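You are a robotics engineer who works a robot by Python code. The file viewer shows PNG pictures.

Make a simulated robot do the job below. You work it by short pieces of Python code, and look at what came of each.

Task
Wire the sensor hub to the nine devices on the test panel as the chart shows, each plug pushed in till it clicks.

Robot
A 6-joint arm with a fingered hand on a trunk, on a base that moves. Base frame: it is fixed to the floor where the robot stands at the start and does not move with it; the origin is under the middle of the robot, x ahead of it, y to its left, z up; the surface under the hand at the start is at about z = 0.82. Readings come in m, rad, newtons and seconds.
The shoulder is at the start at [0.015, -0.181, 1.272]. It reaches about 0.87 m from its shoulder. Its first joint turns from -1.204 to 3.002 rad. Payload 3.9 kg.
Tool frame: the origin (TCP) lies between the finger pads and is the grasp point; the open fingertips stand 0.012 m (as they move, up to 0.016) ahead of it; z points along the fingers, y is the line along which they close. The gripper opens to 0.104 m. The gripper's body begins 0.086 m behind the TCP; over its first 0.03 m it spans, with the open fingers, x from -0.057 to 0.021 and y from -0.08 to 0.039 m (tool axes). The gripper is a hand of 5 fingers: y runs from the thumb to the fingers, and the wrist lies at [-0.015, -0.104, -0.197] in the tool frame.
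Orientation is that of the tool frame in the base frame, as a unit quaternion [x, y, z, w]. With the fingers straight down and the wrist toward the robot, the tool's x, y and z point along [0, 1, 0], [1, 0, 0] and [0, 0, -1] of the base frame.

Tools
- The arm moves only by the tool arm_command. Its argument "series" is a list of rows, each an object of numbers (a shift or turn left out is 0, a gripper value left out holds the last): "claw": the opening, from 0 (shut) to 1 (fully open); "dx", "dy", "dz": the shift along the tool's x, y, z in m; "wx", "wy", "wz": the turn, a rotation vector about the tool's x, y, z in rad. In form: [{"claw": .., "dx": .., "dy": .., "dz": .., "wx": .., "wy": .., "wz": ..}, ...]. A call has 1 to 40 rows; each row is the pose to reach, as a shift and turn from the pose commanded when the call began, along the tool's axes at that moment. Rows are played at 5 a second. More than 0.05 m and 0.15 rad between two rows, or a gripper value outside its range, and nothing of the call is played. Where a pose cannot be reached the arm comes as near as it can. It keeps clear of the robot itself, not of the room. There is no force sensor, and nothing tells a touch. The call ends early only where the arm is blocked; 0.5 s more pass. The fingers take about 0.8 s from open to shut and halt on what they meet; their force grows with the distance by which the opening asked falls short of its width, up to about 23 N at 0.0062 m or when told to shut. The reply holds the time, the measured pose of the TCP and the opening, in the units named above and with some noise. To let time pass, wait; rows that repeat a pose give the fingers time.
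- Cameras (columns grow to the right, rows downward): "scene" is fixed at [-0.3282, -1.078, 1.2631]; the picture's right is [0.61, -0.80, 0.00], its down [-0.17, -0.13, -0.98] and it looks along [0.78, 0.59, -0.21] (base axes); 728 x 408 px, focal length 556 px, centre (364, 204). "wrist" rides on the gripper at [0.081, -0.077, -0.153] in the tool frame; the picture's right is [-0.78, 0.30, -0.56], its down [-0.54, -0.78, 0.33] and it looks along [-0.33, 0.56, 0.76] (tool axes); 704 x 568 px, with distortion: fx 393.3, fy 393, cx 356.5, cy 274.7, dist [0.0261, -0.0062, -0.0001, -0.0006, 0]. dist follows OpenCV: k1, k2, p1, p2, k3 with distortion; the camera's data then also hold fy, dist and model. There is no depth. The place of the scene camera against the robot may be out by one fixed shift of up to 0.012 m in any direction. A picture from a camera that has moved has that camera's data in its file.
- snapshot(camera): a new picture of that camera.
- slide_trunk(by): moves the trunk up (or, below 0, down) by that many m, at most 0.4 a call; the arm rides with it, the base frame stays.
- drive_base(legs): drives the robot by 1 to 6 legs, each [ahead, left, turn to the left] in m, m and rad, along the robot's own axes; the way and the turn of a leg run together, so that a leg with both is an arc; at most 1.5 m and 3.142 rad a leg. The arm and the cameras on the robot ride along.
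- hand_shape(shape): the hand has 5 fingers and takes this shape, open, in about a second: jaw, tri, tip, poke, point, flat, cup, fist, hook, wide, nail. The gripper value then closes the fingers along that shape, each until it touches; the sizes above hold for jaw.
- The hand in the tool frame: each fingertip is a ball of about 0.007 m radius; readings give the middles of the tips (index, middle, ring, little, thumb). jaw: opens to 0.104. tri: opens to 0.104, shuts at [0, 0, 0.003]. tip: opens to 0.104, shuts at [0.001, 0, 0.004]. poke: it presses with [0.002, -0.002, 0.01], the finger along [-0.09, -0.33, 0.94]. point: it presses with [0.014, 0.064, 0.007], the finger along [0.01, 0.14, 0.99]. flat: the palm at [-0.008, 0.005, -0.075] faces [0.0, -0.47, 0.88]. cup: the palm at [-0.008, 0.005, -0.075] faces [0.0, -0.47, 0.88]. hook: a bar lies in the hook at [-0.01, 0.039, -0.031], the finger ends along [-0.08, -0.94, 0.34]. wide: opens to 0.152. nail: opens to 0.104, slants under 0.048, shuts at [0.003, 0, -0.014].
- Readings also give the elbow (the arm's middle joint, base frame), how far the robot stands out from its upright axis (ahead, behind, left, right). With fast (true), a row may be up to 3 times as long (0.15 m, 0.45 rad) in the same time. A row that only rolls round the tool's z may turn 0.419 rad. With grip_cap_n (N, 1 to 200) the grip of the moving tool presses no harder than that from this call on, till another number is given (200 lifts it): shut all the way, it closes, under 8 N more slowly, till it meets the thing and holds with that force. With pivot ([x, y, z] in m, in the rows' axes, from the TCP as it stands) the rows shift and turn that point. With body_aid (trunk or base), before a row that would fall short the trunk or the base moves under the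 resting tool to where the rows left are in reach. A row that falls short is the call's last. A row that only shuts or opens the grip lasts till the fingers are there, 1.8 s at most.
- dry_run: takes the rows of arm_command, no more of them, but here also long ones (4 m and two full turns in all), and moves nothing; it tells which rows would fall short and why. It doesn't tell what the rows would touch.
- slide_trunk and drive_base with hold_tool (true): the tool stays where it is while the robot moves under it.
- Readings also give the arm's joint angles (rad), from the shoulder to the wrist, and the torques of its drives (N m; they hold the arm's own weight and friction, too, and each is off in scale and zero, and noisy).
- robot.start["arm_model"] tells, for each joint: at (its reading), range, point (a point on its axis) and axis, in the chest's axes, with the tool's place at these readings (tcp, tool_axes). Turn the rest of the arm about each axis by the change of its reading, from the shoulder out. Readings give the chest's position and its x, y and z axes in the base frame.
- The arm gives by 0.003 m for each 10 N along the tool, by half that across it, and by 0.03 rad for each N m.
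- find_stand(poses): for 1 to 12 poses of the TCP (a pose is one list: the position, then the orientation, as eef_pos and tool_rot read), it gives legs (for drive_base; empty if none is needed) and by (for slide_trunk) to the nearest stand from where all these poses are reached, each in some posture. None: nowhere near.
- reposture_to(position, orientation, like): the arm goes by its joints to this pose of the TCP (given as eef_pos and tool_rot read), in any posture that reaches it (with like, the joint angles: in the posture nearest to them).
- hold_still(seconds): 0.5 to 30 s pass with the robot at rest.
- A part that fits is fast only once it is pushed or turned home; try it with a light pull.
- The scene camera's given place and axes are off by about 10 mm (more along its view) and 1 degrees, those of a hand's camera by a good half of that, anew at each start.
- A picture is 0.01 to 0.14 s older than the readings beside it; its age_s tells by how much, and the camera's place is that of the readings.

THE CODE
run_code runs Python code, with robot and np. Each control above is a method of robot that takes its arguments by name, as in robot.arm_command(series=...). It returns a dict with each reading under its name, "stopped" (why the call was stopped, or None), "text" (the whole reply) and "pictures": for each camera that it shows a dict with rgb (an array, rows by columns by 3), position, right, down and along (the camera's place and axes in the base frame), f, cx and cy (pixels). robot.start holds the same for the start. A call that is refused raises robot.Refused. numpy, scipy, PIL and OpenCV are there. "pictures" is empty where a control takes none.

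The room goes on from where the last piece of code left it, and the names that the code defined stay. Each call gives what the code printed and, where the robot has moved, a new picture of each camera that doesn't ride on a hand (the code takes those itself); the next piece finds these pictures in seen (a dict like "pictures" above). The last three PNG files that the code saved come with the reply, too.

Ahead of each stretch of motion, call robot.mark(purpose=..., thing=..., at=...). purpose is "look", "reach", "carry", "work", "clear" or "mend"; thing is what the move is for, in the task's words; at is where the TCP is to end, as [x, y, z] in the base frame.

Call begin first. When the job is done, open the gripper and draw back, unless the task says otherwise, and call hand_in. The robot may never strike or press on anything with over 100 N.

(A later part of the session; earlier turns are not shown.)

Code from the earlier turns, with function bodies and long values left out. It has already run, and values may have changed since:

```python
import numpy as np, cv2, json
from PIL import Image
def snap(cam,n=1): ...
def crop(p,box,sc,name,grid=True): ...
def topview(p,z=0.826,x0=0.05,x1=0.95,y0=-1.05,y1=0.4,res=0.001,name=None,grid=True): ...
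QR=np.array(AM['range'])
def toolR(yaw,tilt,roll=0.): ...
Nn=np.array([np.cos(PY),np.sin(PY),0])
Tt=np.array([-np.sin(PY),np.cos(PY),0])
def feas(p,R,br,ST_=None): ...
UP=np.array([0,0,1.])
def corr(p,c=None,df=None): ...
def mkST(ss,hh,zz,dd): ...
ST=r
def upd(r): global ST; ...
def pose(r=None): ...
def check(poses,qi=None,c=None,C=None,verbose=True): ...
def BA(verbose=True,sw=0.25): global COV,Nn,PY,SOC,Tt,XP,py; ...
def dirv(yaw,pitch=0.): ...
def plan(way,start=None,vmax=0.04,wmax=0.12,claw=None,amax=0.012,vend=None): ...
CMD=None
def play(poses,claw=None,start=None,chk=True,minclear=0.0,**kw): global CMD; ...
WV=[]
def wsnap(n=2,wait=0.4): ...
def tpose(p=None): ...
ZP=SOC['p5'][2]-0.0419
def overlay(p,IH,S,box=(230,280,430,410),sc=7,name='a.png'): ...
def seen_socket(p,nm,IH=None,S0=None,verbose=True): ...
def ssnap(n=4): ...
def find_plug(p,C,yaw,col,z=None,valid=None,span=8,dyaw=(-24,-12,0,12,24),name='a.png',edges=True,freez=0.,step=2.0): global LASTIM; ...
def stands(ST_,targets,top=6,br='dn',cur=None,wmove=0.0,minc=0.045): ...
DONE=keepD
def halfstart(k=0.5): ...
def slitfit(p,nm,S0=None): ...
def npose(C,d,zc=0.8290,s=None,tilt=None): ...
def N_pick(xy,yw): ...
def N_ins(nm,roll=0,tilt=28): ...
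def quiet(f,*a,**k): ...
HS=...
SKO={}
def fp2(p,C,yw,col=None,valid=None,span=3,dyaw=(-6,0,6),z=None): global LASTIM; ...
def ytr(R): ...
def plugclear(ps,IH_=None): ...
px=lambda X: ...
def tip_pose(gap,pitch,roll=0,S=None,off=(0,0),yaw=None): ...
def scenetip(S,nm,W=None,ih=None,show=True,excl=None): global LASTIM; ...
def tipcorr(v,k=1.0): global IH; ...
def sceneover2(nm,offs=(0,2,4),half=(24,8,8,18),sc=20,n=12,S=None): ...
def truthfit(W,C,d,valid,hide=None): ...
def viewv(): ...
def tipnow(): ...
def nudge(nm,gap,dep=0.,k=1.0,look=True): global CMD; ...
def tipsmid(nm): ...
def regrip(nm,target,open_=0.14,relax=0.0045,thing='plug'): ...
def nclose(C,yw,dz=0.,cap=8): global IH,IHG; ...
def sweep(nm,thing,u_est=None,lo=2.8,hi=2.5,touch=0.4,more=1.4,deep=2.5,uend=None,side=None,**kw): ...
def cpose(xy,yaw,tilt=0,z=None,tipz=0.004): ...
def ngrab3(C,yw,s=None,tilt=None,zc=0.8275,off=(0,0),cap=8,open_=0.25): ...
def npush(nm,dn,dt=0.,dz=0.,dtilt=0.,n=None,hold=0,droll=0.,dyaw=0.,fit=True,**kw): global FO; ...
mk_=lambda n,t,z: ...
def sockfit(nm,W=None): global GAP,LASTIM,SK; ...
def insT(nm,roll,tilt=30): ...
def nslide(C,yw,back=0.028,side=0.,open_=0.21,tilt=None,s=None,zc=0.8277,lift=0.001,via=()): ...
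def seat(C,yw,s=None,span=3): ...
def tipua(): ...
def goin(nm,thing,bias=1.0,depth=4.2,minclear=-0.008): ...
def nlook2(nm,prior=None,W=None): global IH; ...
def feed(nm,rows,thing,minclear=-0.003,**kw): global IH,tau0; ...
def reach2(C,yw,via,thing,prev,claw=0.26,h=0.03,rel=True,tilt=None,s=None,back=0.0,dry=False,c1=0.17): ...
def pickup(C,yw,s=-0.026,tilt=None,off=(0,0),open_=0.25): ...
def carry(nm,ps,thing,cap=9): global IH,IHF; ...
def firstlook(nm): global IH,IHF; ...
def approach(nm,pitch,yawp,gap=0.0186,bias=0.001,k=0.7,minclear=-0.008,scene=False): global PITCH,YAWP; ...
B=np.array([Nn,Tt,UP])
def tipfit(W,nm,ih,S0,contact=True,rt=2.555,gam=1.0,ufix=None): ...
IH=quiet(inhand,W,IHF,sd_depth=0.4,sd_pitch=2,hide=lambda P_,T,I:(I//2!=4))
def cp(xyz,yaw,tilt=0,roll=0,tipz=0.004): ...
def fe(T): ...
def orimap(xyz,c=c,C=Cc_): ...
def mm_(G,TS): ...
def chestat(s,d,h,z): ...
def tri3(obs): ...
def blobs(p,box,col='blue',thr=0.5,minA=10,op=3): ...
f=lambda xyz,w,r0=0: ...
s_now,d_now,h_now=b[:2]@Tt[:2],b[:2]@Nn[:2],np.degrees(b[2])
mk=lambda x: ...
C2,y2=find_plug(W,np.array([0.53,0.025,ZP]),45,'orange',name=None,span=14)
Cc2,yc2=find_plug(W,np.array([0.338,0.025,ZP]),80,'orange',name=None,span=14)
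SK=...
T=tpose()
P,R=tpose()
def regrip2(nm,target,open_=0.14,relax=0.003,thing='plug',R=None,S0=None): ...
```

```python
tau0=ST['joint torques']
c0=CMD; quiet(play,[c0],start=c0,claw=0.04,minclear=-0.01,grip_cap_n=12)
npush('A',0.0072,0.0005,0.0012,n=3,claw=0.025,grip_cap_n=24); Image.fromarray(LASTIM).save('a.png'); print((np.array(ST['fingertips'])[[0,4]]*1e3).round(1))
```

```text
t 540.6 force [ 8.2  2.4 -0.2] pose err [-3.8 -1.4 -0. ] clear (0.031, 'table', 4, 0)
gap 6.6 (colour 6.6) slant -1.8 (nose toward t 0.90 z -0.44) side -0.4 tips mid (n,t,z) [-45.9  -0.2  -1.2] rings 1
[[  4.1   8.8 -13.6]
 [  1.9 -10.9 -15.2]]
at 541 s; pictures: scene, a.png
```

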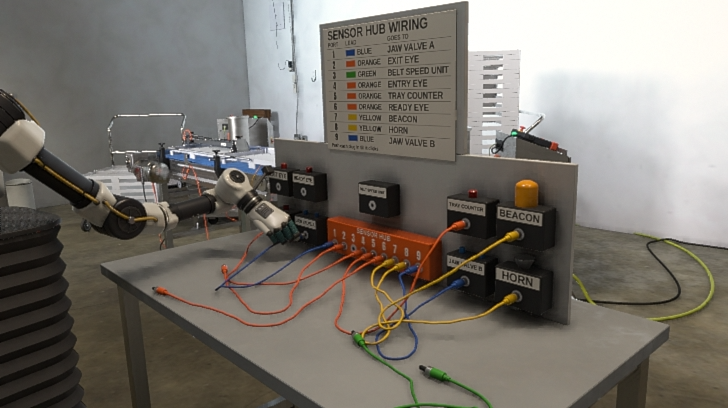

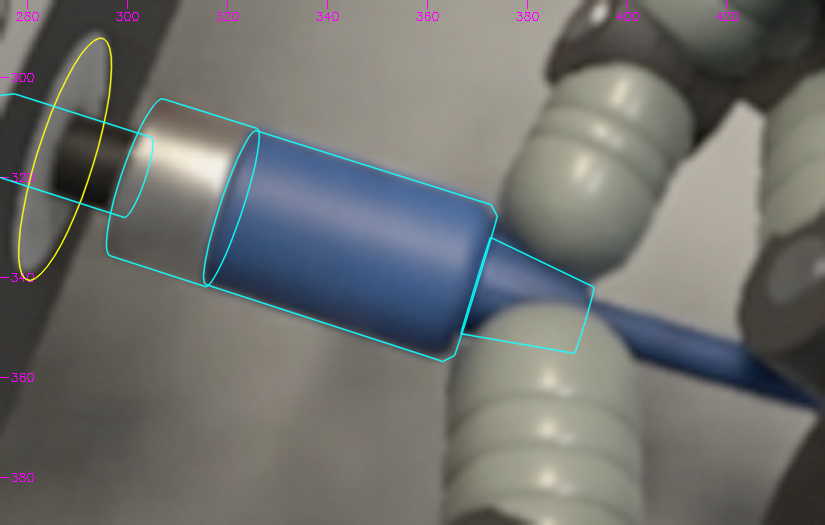

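```python
npush('A',0.0112,-0.001,0.0007,n=3,claw=0.025,grip_cap_n=24); Image.fromarray(LASTIM).save('a.png'); print((np.array(ST['fingertips'])[[0,4]]*1e3).round(1))
```

```text
t 541.7 force [17.8  0.3 -1.4] pose err [-8.9 -1.3 -0. ] clear (0.026, 'EXIT', 0, 0)
gap 0.7 (colour 0.8) slant -0.2 (nose toward t 0.90 z -0.43) side -0.6 tips mid (n,t,z) [-39.6  -1.   -0.5] rings 0
[[  4.1   8.8 -13.6]
 [  1.9 -10.9 -15.2]]
at 542 s; pictures: scene, a.png
```

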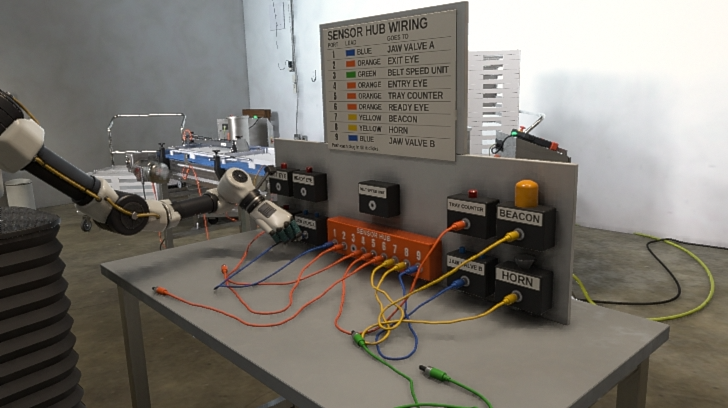

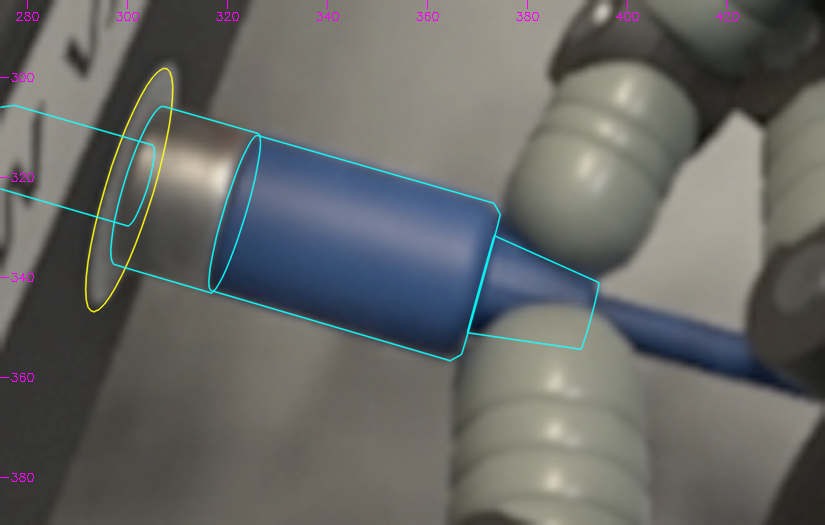

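```python
npush('A',-0.0132,-0.0008,-0.0004,n=3,claw=0,grip_cap_n=16); W=wsnap(n=4,wait=0); im=crop(W,(275,285,385,375),8,None); Image.fromarray((255*(im/255.)**0.6).astype(np.uint8)).save('a.png')
S=ssnap(6); topview(corr(S),z=0.826,x0=0.25,x1=0.85,y0=-0.55,y1=0.3,res=0.0007,name='t.png')
```

```text
t 542.8 force [-4.1  1.3  1.4] pose err [-0.6  0.4  0.4] clear (0.032, 'EXIT', 0, 0)
gap 2.4 (colour 2.3) slant -0.4 (nose toward t 0.90 z -0.43) side 0.2 tips mid (n,t,z) [-43.8   0.8  -0.9] rings 0
at 543 s; pictures: scene, a.png, t.png
```

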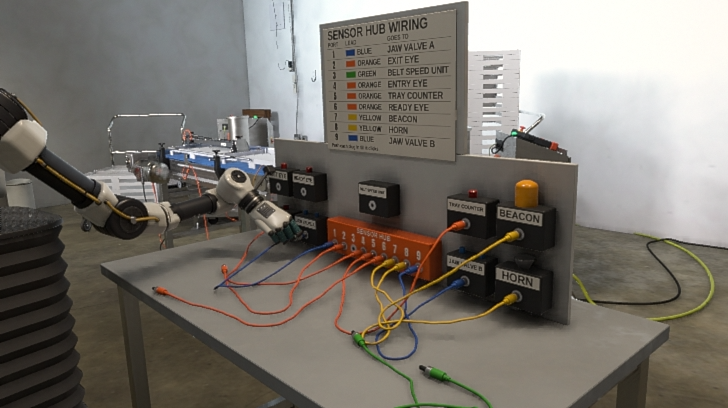

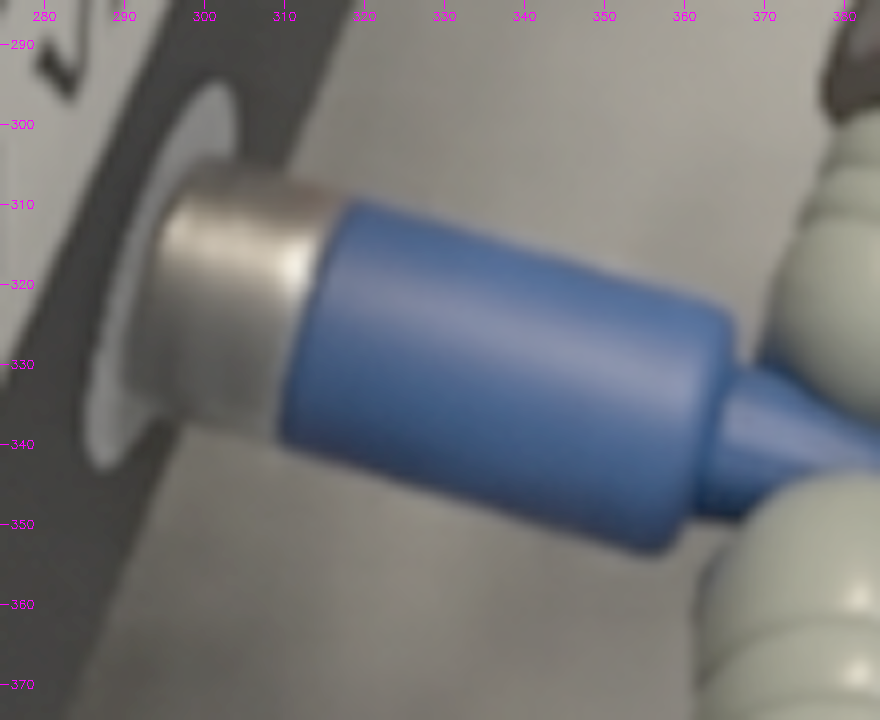

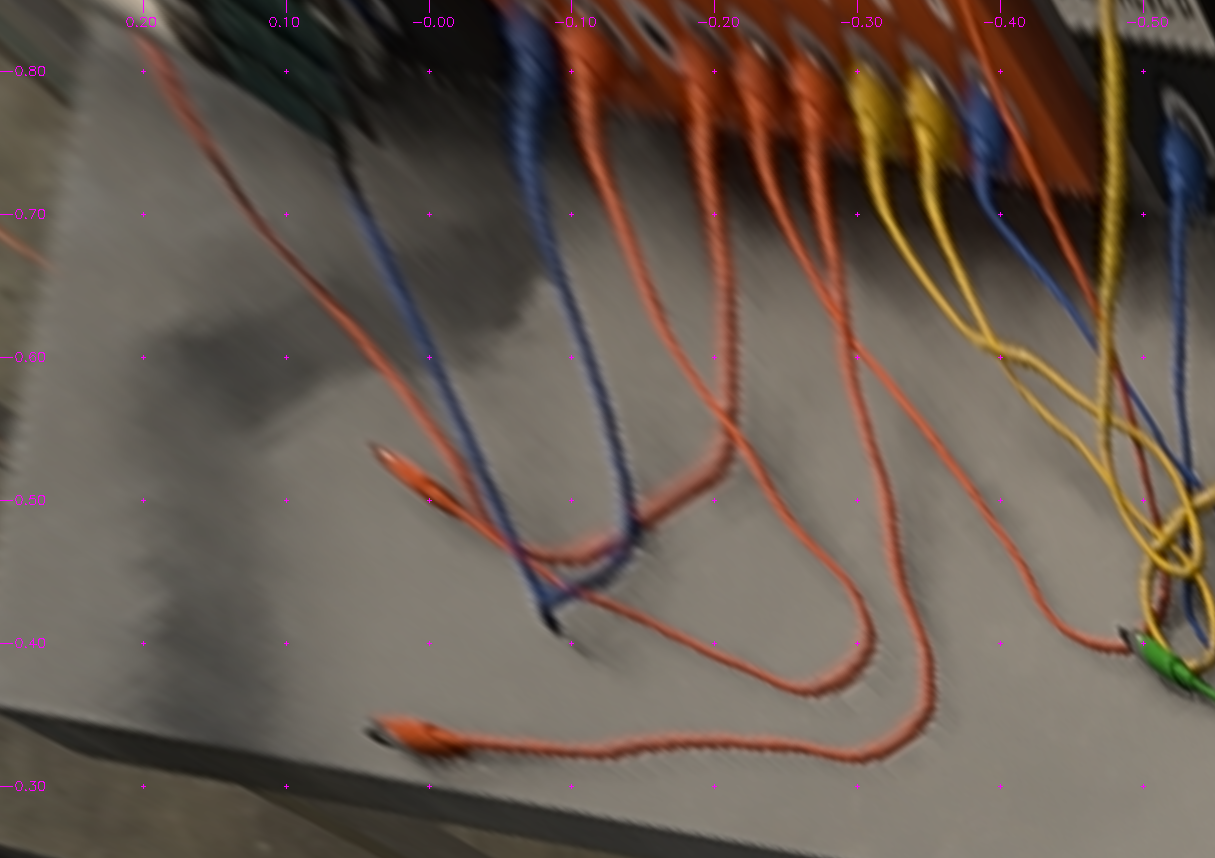

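```python
DONE.append('A'); COL='orange'
C2,y2=find_plug(S,C2,y2,'orange',name=None,span=6,edges=False,dyaw=(-6,0,6)); C2=np.array([0.5169,0.0119,ZP]); y2=50.5
print(QR.round(2))
Gz=mkST([s_now],[h_now],[-0.045,-0.01,0.02,0.05],[d_now]); _,qq=stands(Gz,N_pick(C2,y2)+N_ins('EXIT')+N_ins('EXIT',10)+N_ins('EXIT',20)); print(qq[:,0].round(2))
GS=mkST(np.arange(-0.14,0.46,0.04),np.arange(-6,62,6),[-0.045,-0.01,0.03,0.07],np.arange(-0.16,0.021,0.03)); cur=(s_now,d_now,h_now,-0.045)
print('Ob2+EXIT'); _=stands(GS,N_pick(C2,y2)+N_ins('EXIT'),cur=cur,wmove=0.6)
print('Oc2+READY'); _=stands(GS,N_pick(Cc2,yc2)+N_ins('READY'),cur=cur,wmove=0.2)
print('all'); _=stands(GS,N_pick(C2,y2)+N_ins('EXIT')+N_pick(Cc2,yc2)+N_ins('READY'),cur=cur,wmove=0.2)
```

```text
plug at [0.5202 0.0176 0.8287] yaw 54.9 shift [4.5 4.7] 
[[-1.15  2.97]
 [-0.4   2.57]
 [ 0.    0.  ]
 [ 0.03  2.51]
 [-2.86  2.86]
 [-2.01  2.01]
 [-3.    3.  ]]
s 0.28 d -0.00 h 0 z 0.02 margins [0.6  0.56 0.15 0.19 0.17 0.22 0.21 0.26] clear [0.09 0.13 0.16 0.12 0.15 0.11 0.15 0.11]
s 0.28 d -0.00 h 0 z -0.01 margins [0.59 0.46 0.13 0.19 0.16 0.22 0.21 0.25] clear [0.08 0.12 0.15 0.11 0.15 0.11 0.15 0.11]
s 0.28 d -0.00 h 0 z -0.04 margins [0.47 0.35 0.12 0.18 0.15 0.21 0.2  0.25] clear [0.07 0.09 0.15 0.11 0.15 0.11 0.14 0.11]
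s 0.28 d -0.00 h 0 z 0.05 margins [ 0.57  0.61  0.16 -1.    0.18  0.15  0.22  0.27] clear [0.09 0.14 0.16 0.36 0.15 0.12 0.15 0.11]
[[-0.12  0.19  0.    1.81  0.05 -0.9   0.96]
 [-0.11  0.23  0.    1.96  0.07 -1.05  0.98]
 [ 0.83 -0.26  0.    0.84 -0.94 -1.51  2.07]
 [ 1.14 -0.2   0.    0.25 -0.88 -1.32  2.3 ]
 [ 0.81 -0.23  0.    0.96 -0.75 -1.53  2.04]
 [ 1.06 -0.18  0.    0.5  -0.7  -1.36  2.18]
 [ 0.8  -0.19  0.    1.07 -0.56 -1.57  2.03]
 [ 1.01 -0.14  0.    0.66 -0.51 -1.4   2.13]]
Ob2+EXIT
s 0.38 d -0.01 h 12 z 0.07 margins [0.58 0.55 0.51 0.54] clear [0.07 0.12 0.15 0.11]
s 0.34 d -0.01 h 12 z 0.07 margins [0.7  0.69 0.47 0.48] clear [0.07 0.12 0.16 0.12]
s 0.42 d 0.02 h 6 z 0.07 margins [0.56 0.54 0.5  0.51] clear [0.08 0.12 0.15 0.11]
s 0.38 d -0.04 h 6 z -0.01 margins [0.73 0.5  0.45 0.45] clear [0.08 0.12 0.15 0.11]
s 0.46 d -0.01 h 0 z 0.03 margins [0.62 0.61 0.47 0.47] clear [0.09 0.13 0.15 0.11]
s 0.38 d -0.01 h 6 z 0.03 margins [0.76 0.64 0.43 0.45] clear [0.08 0.12 0.15 0.11]
Oc2+READY
s 0.34 d 0.02 h -6 z 0.07 margins [0.5  0.41 0.35 0.37] clear [0.14 0.18 0.12 0.08]
s 0.26 d -0.01 h 6 z 0.07 margins [0.46 0.34 0.43 0.37] clear [0.13 0.17 0.13 0.09]
s 0.26 d 0.02 h 0 z 0.07 margins [0.5  0.36 0.31 0.34] clear [0.13 0.17 0.13 0.08]
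s 0.30 d 0.02 h 0 z 0.07 margins [0.45 0.31 0.38 0.4 ] clear [0.13 0.17 0.13 0.08]
s 0.26 d -0.01 h 0 z 0.03 margins [0.42 0.29 0.32 0.35] clear [0.13 0.17 0.13 0.08]
s 0.22 d 0.02 h 6 z 0.07 margins [0.43 0.31 0.34 0.37] clear [0.13 0.17 0.13 0.08]
all
s 0.46 d 0.02 h -6 z 0.07 margins [0.64 0.73 0.35 0.37 0.5  0.25 0.58 0.25] clear [0.11 0.15 0.15 0.11 0.15 0.2  0.12 0.08]
s 0.26 d 0.02 h 6 z 0.07 margins [0.6  0.63 0.2  0.26 0.36 0.23 0.41 0.44] clear [0.09 0.14 0.16 0.12 0.13 0.16 0.13 0.08]
s 0.38 d 0.02 h -6 z 0.07 margins [0.74 0.77 0.21 0.25 0.43 0.23 0.43 0.37] clear [0.1  0.15 0.15 0.12 0.14 0.19 0.12 0.08]
s 0.22 d 0.02 h 12 z 0.07 margins [0.57 0.6  0.24 0.29 0.31 0.19 0.44 0.48] clear [0.08 0.13 0.16 0.12 0.12 0.16 0.13 0.08]
s 0.30 d 0.02 h 0 z 0.07 margins [0.62 0.66 0.17 0.22 0.45 0.31 0.38 0.4 ] clear [0.09 0.14 0.16 0.12 0.13 0.17 0.13 0.08]
s 0.34 d 0.02 h 0 z 0.07 margins [0.74 0.69 0.24 0.28 0.32 0.17 0.46 0.47] clear [0.09 0.14 0.15 0.12 0.14 0.17 0.12 0.08]
at 543 s; pictures: none, as the robot has not moved
```

```python
Gz=mkST([s_now],[h_now],[0.03,0.045,0.06,0.075],[d_now])
print('Ob2',mm_(Gz,N_pick(C2,y2)).round(2).tolist())
for ro in (10,20,28): print('EXIT',ro,mm_(Gz,N_ins('EXIT',ro)).round(2).tolist())
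for ro in (0,10,20): print('READY',ro,mm_(Gz,N_ins('READY',ro)).round(2).tolist())
print('Oc2',mm_(Gz,N_pick(Cc2,yc2)).round(2).tolist()); print(feas(*N_pick(Cc2,yc2)[0],'dn',Gz)[1].round(2)); print(feas(*N_ins('EXIT',20)[1],'dn',Gz)[1].round(2))
```

```text
Ob2 [[0.59, 0.58, 0.57, 0.56], [0.59, 0.61, 0.6, 0.59]]
EXIT 10 [[0.18, 0.18, 0.19, 0.19], [0.23, 0.22, -1.0, -1.0]]
EXIT 20 [[0.22, 0.22, 0.22, 0.23], [0.26, 0.26, 0.27, 0.12]]
EXIT 28 [[0.25, 0.26, 0.26, 0.26], [0.29, 0.3, 0.3, 0.29]]
READY 0 [[0.35, 0.36, 0.36, 0.36], [0.38, 0.38, 0.32, 0.18]]
READY 10 [[0.4, 0.4, 0.4, 0.4], [0.41, 0.41, 0.41, 0.34]]
READY 20 [[0.44, 0.45, 0.45, 0.45], [0.46, 0.46, 0.46, 0.42]]
Oc2 [[0.43, 0.48, 0.53, 0.56], [0.24, 0.35, 0.39, 0.43]]
[[-0.69  0.8   0.    2.08  0.88 -0.5   0.4 ]
 [-0.65  0.74  0.    2.03  0.92 -0.54  0.31]
 [-0.62  0.68  0.    1.98  0.96 -0.57  0.22]
 [-0.59  0.63  0.    1.93  0.99 -0.59  0.14]]
[[ 1.01 -0.14  0.    0.61 -0.51 -1.36  2.14]
 [ 1.02 -0.14  0.    0.53 -0.52 -1.3   2.18]
 [ 1.04 -0.13  0.    0.41 -0.52 -1.23  2.22]
 [ 1.1  -0.13  0.    0.22 -0.54 -1.12  2.29]]
at 543 s; pictures: none, as the robot has not moved
```

```python
DONE.append('A') if 'A' not in DONE else 0
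c0=CMD; robot.mark(purpose='clear',thing='JAW VALVE A plug',at=(c0[0]+UP*0.09).tolist())
a=(c0[0]+Nn*0.001,c0[1]); quiet(play,[a],start=c0,claw=0.3,minclear=-0.01,grip_cap_n=12)
r=upd(robot.slide_trunk(by=0.09)); print(r['eef_pos'],r['stopped'])
st=pose(); d=dirv(np.radians(y2)); gp,gR=npose(C2,d)
ps=plan([(gp+UP*0.085-d*0.004+np.array([0.02,0,0]),toolR(42,29)),(gp+UP*0.036,gR)],start=st,vmax=0.04,wmax=0.145,vend=0.009); print(len(ps)); check(ps)
robot.mark(purpose='reach',thing='orange plug for EXIT EYE',at=gp.tolist())
play(ps,start=st,claw=0.26); W=wsnap(n=3,wait=0.2); Image.fromarray(W['rgb']).save('w.png')
C2,y2=fp2(W,C2,y2,span=5); Image.fromarray(LASTIM).save('a.png')
topview(corr(W),z=0.828,x0=0.42,x1=0.62,y0=-0.13,y1=0.1,res=0.00025,name='t.png')
```

```text
[0.7027, -0.0547, 0.9451] None
11
{'err': 0.0001, 'margin': 0.36, 'sv': 0.093, 'jump': 0.2, 'clear': (0.03, 'table', 4, 10), 'q': array([-0.14,  0.2 ,  0.  ,  1.86,  0.05, -0.93,  0.96])}
t 548.4 pos [ 0.5058 -0.0047  0.8538] err mm [ 1.9 -0.9  2.2] mrad [-3. -5.  3.] gap 0.0285
plug at [0.5161 0.013  0.8287] yaw 52.7 shift [-0.2  0.6] inliers 83
at 548 s; pictures: scene, w.png, a.png, t.png
```

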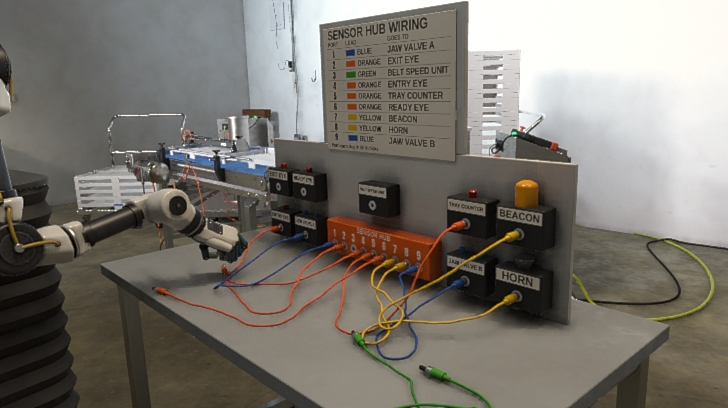

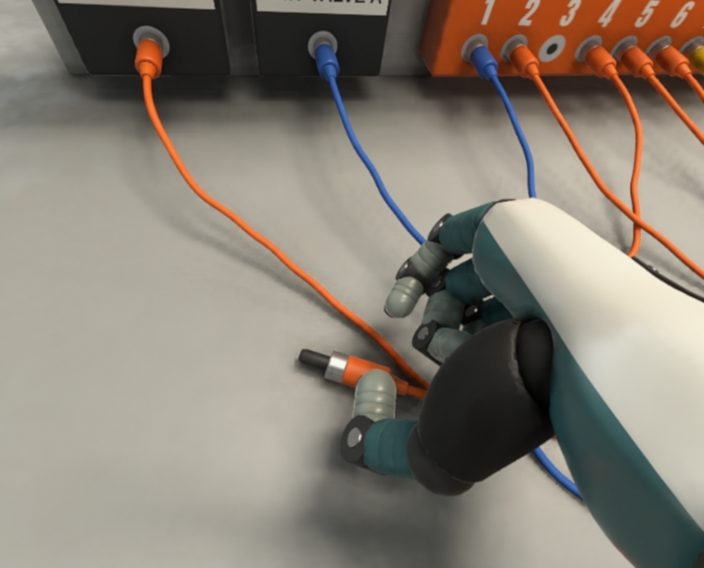

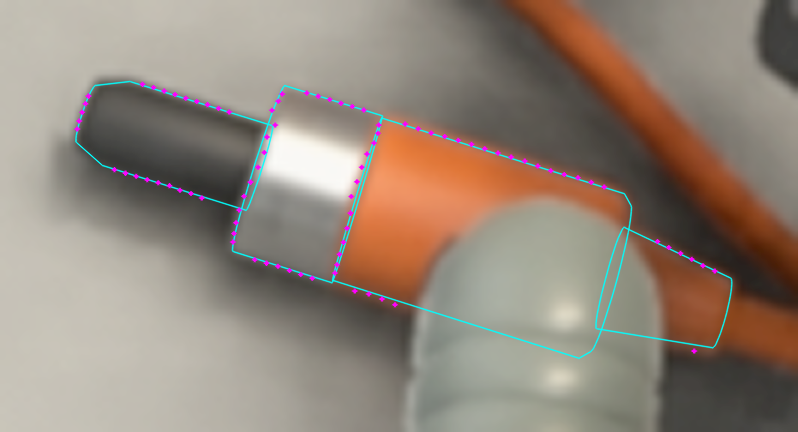

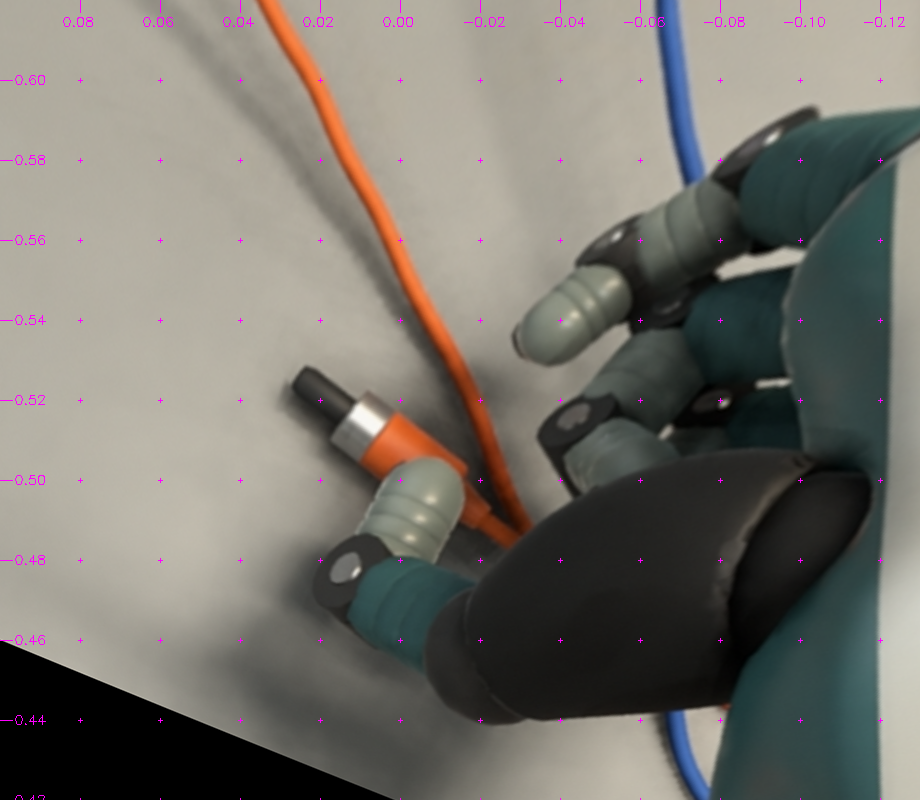

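```python
d=dirv(np.radians(y2)); lf=np.cross(UP,d); gp,gR=npose(C2,d,zc=0.8277,s=-0.0225); st=halfstart(0.6)
ps=plan([(gp+lf*0.004+UP*0.016+d*0.004,gR),(gp+lf*0.0045+UP*0.005+d*0.003,gR),(gp+lf*0.008,gR)],start=st,vmax=0.013,wmax=0.06,amax=0.007,vend=0.0035)
r=quiet(play,ps,start=st,claw=0.23,minclear=-0.014); W=wsnap(wait=0.2); print(len(ps),'rows; pos err',((tpose()[0]-CMD[0])*1e3).round(1),'curled',(np.array(r['fingertips'])[1:4]*1e3).round(0).tolist())
Cc,yc,zt=seat(C2+lf*0.002,y2,s=-0.0225,span=4); crop(W,(250,230,480,420),4,'w.png'); Image.fromarray(LASTIM).save('a.png')
```

```text
6 rows; pos err [-0.9  1.6 -0.7] curled [[-8.0, -4.0, -47.0], [-24.0, -6.0, -55.0], [-37.0, -8.0, -62.0]]
plug at [0.5117 0.0158 0.8287] yaw 52.9 shift [-2.8  1.6] inliers 68
plug - pinch (tool) [-0.1  4.5 -2. ] tips z [0.8269 0.8279] hand yaw 52.9
at 550 s; pictures: scene, w.png, a.png
```

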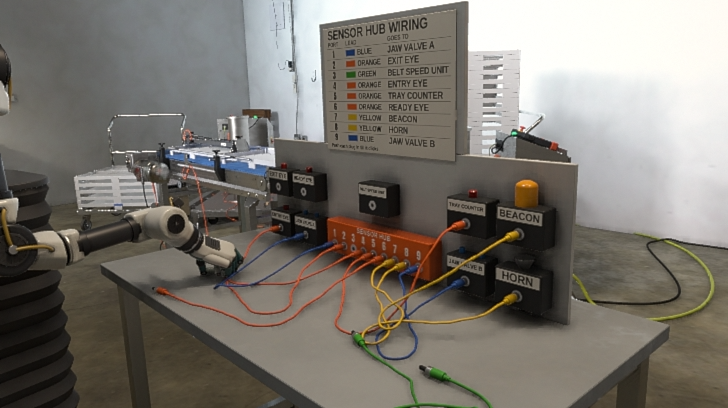

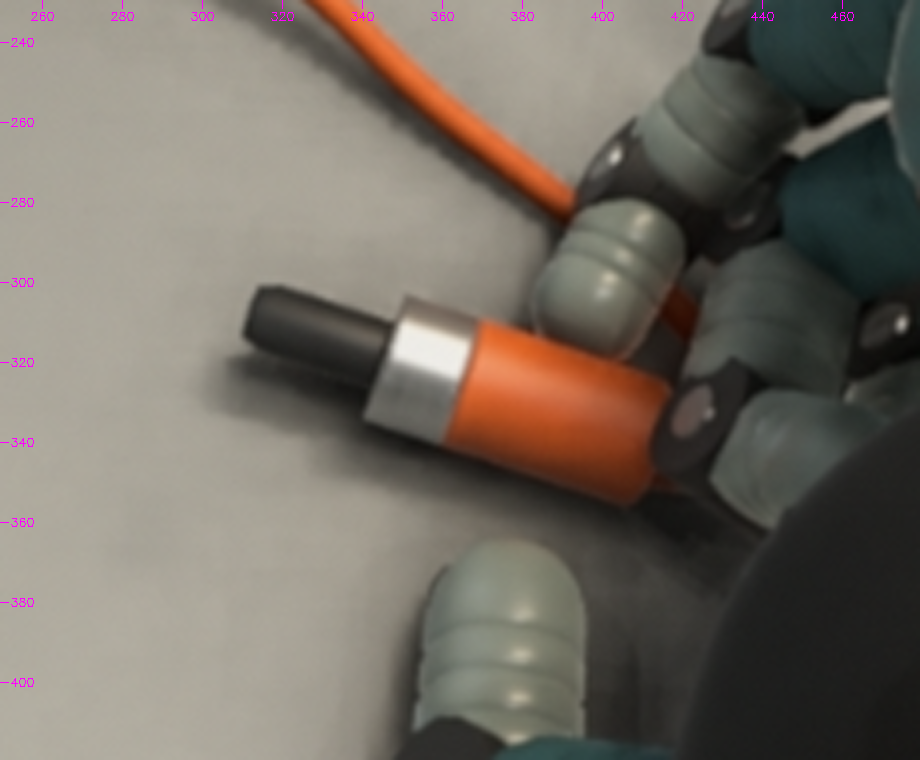

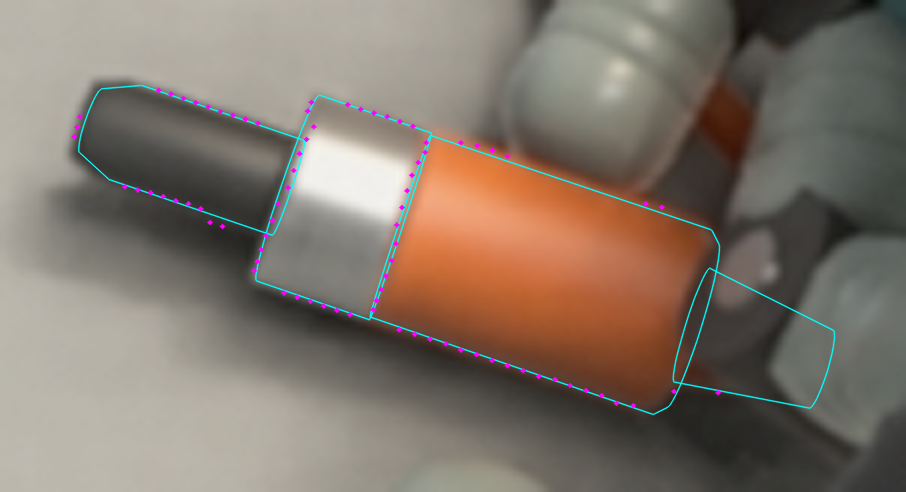

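```python
c0=CMD; e=(c0[0]+UP*0.0008-d*0.0015,c0[1]); quiet(play,[e],start=c0,claw=0.19,minclear=-0.016)
W=nclose(Cc+lf*0.004,yc); overlay(W,IH,SOC['p7'],box=(265,280,435,390),sc=5,name='a.png')
nm='EXIT'; SK=SOC[nm].copy(); ROLL=18; PITCH=0; YAWP=2; pre=tip_pose(0.031,PITCH,ROLL); print(pre[0],ytr(pre[1]).round(1))
print([(lambda o:(o['clear'],o['margin'],o['sv']))(check([tip_pose(g,PITCH,ROLL)],verbose=False)) for g in (0.03,0.006,-0.008)])
c0=CMD; ps=plan([(c0[0]+UP*0.035+d*0.005,c0[1]),(np.array([0.61,0.055,0.945]),toolR(22,28,9)),(pre[0]-Nn*0.022-UP*0.002,pre[1]),pre],start=c0,vmax=0.03,wmax=0.11,amax=0.008,vend=0.006); check(ps); print(len(ps),plugclear(ps))
```

```text
tcp off [-0.1  2.4 -0.2]
t 551.8 plug z 0.8289 tips above plug -0.4 1.7 tips s -22.1 y plug -0.8 tips 11.5 -12.5 level at tilt 29.1 yaw 3.9 reading 11.5
score 59
[0.7179 0.07   0.9765] [-12.4  28.5  18. ]
[((0.046, 'EXIT', 9, 0), 0.22, 0.089), ((0.022, 'EXIT', 9, 0), 0.24, 0.066), ((0.008, 'EXIT', 9, 0), 0.25, 0.048)]
{'err': 0.0001, 'margin': 0.2, 'sv': 0.09, 'jump': 0.13, 'clear': (0.0, 'table', 4, 0), 'q': array([ 0.84, -0.18,  0.  ,  0.88, -0.61, -1.46,  2.13])}
17 (0.014, 'EXIT', 0, 16)
at 552 s; pictures: scene, a.png
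```

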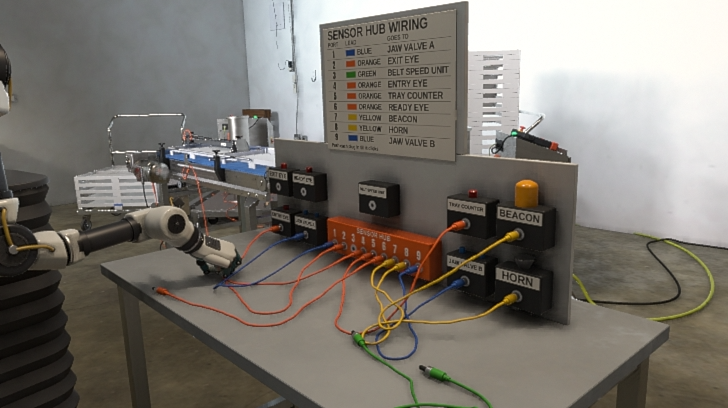

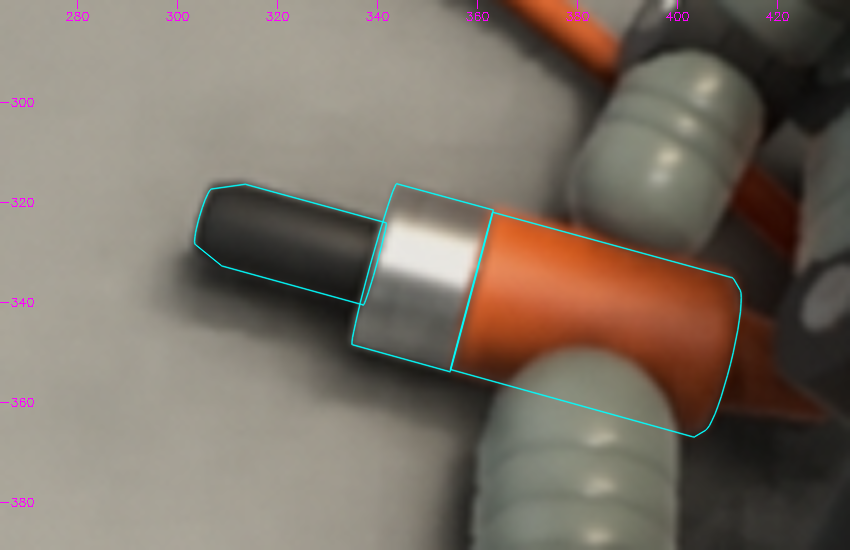

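```python
W=carry('EXIT',ps,'orange plug to EXIT EYE',cap=10)
```

```text
t 556.4 pos [0.7145 0.0713 0.9782] err mm [-3.4  1.3  1.7] mrad [ 5. -0.  3.] gap 0.0094
t 556.4 plug z 0.9866 tips above plug 2.4 2.7 tips s -21.9 y plug 0.1 tips 11.5 -13.3 level at tilt 26.6 yaw 3.8 reading 9.4
rings ['EXIT', 'READY'] score 66 socket - model [-2.  -1.3 -0.5]
collar (n,t,z) mm [-30.29   1.32  -2.07] tip [-14.32   1.7   -1.24] yaw,pitch deg [1.35 2.99]
-6 [ 0.7  0.1 -1.6 -0.2] level tilt 21.0 yaw 6.2 score 56.0 {0: -0.16, 1: 0.05, 2: -0.18, 3: 0.48, 4: 0.31, 5: -0.08, 6: 0.79, 7: -0.2, 10: -0.07, 12: 0.17, 14: -0.2}
-3 [ 0.2  0.1  0.1 -0.1] level tilt 23.7 yaw 5.0 score 62.1 {0: 0.0, 1: -0.1, 2: 0.02, 3: 0.19, 4: 0.55, 5: -0.37, 7: -0.24, 8: -0.64, 10: -0.01, 12: 0.28, 14: -0.08}
0 [-0.  0.  0. -0.] level tilt 26.5 yaw 3.8 score 65.8 {0: 0.07, 1: -0.21, 2: 0.1, 3: 0.03, 4: 0.55, 5: -0.48, 7: -0.24, 8: -0.04, 10: -0.21, 12: 0.05, 14: 0.16}
3 [-0.1 -0.1 -1.   0.1] level tilt 29.4 yaw 2.7 score 60.7 {0: 0.16, 1: -0.19, 2: 0.05, 3: 0.02, 4: 0.34, 5: -0.5, 7: -0.19, 8: 0.38, 10: -0.27, 12: -0.31, 14: 0.59}
6 [-0.3 -0.1 -1.5  0.2] level tilt 32.1 yaw 1.4 score 54.1 {0: 0.23, 1: -0.3, 2: 0.09, 3: -0.07, 4: 0.36, 5: -0.55, 7: -0.14, 8: 1.29, 10: -0.42, 12: -0.31, 14: 0.82}
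at 556 s; pictures: scene, a.png, w.png
```

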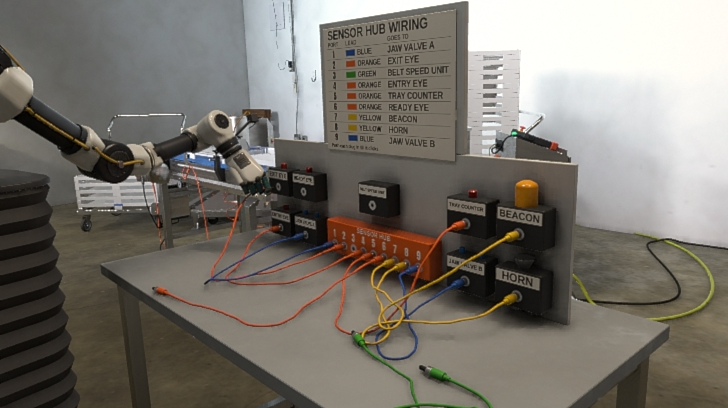

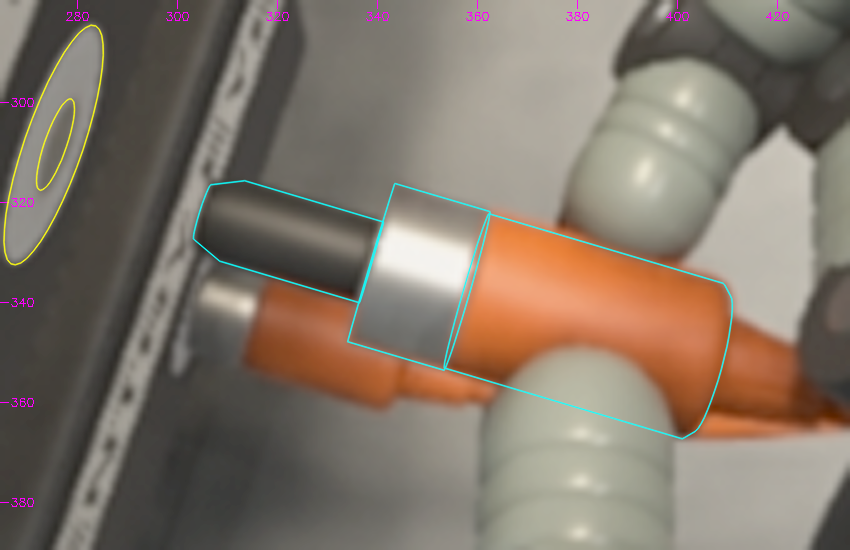

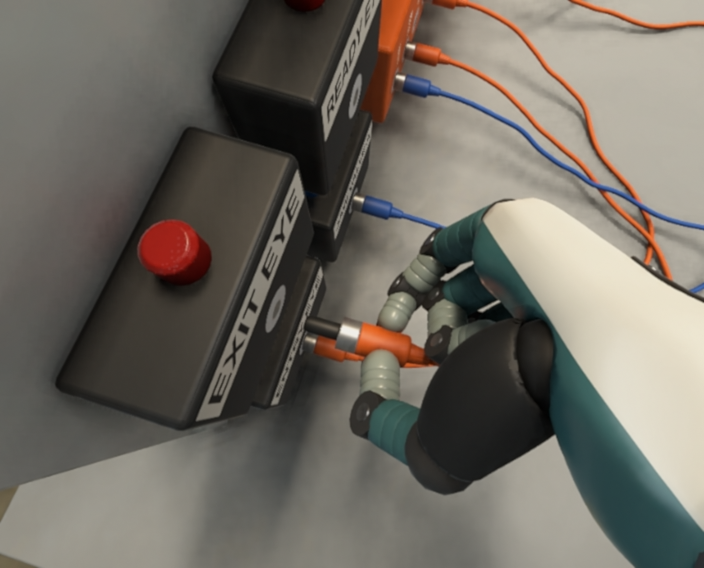

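```python
approach('EXIT',1.5,1.0,gap=0.0192,bias=0.0,k=0.5)
S=snap('scene',12); Image.fromarray(sceneover2('EXIT',offs=(-2,0,2),S=S)).save('s.png'); dv,sd=scenetip(S,'EXIT'); crop(S,(180,170,380,310),6,'t.png')
```

```text
pose err [-1.9  1.2 -0.2] hand [-13.2  27.5  18.1]
ring seen - model: along 13.25, normal -0.51 mm, rms 22.5 (n,t,z) [-0.51 13.14 -1.68]
t 557.4 plug z 0.9886 tips above plug 2.4 2.7 tips s -21.9 y plug 0.1 tips 11.5 -13.3 level at tilt 26.5 yaw 3.8 reading 9.4
rings [] score 60 socket - model [-0.5 13.1 -1.7]
collar (n,t,z) mm [-22.65 -13.33   0.61] tip [ -6.66 -13.17   1.18] yaw,pitch deg [0.57 2.05]
tip n -6.7 u -0.5 a -13.2; grip u -2.0 a -13.4 u [0.13 0.99]
scene: ring px [-0.02  0.01] pin farther from hand cam by -1.64 +- 0.17 mm, blur 0.42 rms 3.5 -> tip (n,t,z) [ -6.72 -12.97   2.8 ]
at 557 s; pictures: scene, a.png, s.png, t.png
```

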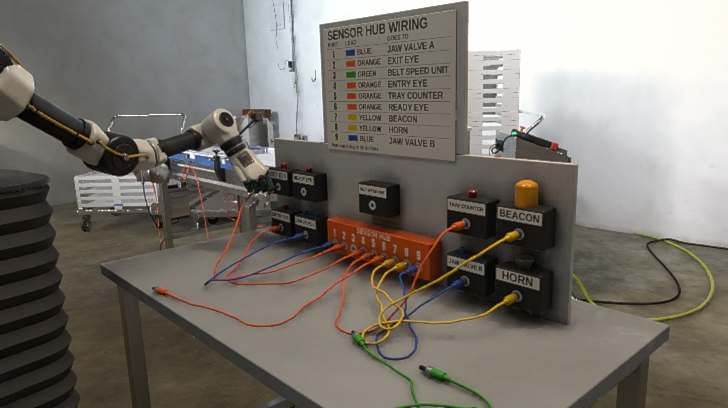

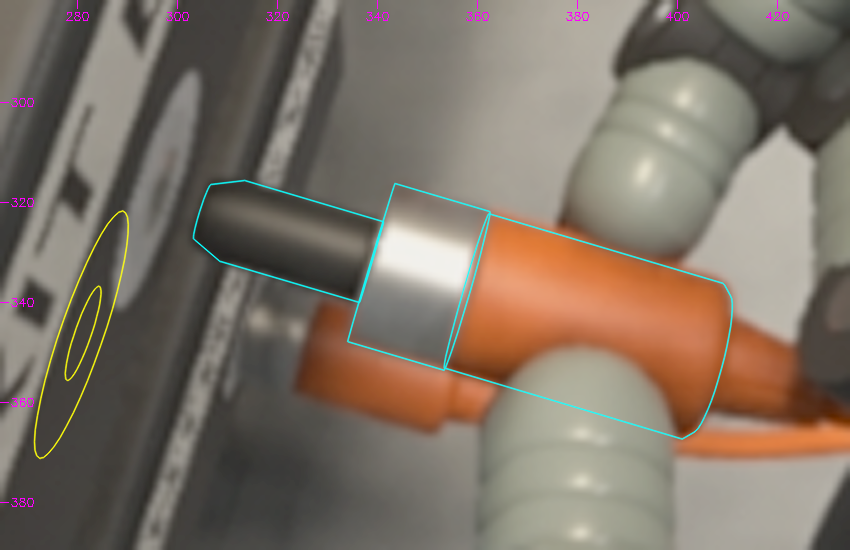

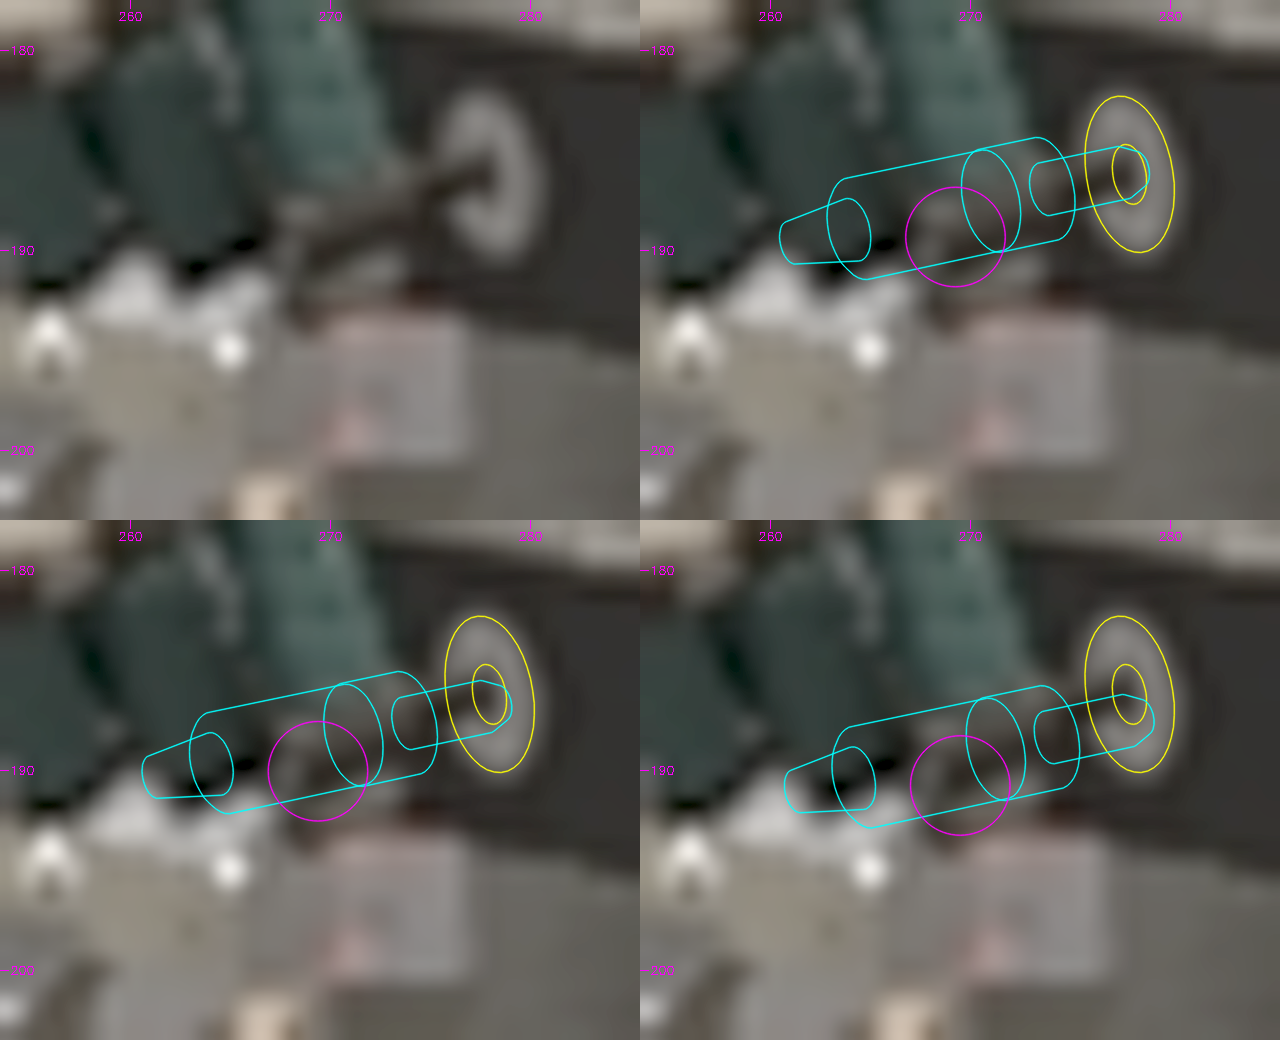

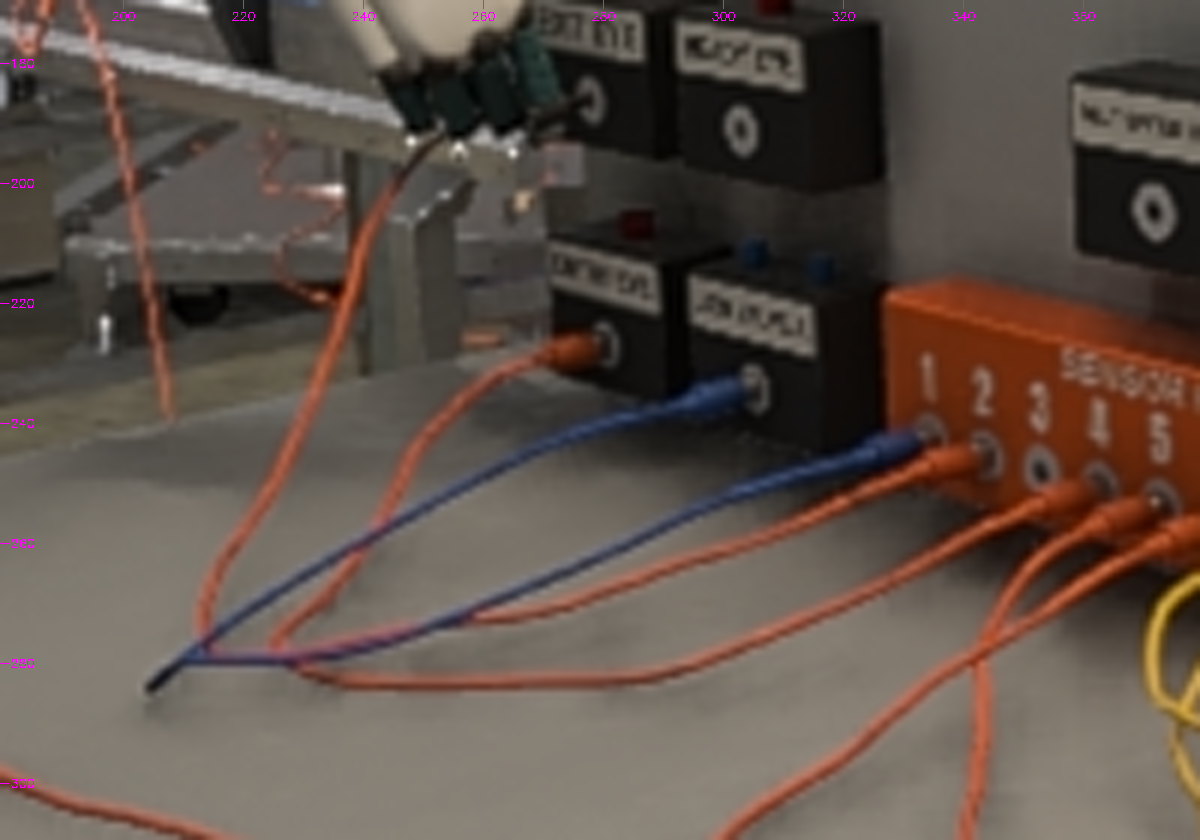

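```python
def resock(nm,dn=-0.003,dt=0.,dz=0.):
    global SK,LASTIM
    W=WV[-1]; S0=SOC[nm]+Nn*dn+Tt*dt+UP*dz; S_=seen_socket(W,nm,IH,S0=S0); S2=slitfit(W,nm,S0); print('slit - model',(B@(S2-SOC[nm])*1e3).round(1))
    SK=S2 if S_ is None else S_; SKO[nm]=SK-SOC[nm]; LASTIM=(255*(overlay(W,IH,SK,box=(265,280,435,390),sc=5,name=None)/255.)**0.7).astype(np.uint8); Image.fromarray(LASTIM).save('a.png'); return tipua()
resock('EXIT',-0.0035,-0.001); dv,sd=scenetip(S,'EXIT'); Image.fromarray(sceneover2('EXIT',offs=(-2,0,2),S=S)).save('s.png')
```

```text
ring rel 0.09 c 65 seen - model mm (n,t,z) [-2.93 -0.77  0.06]
ring seen - model: along 0.23, normal 0.60 mm, rms 5.3 (n,t,z) [ 0.6   0.23 -0.03]
slit - model [-2.9 -0.8 -0. ]
tip n -4.2 u -0.5 a 0.8; grip u -2.0 a 0.6 u [0.13 0.99]
scene: ring px [-0.02 -0.  ] pin farther from hand cam by -0.09 +- 0.21 mm, blur 0.51 rms 3.8 -> tip (n,t,z) [-4.25  0.75 -0.47]
at 557 s; pictures: a.png, s.png
```

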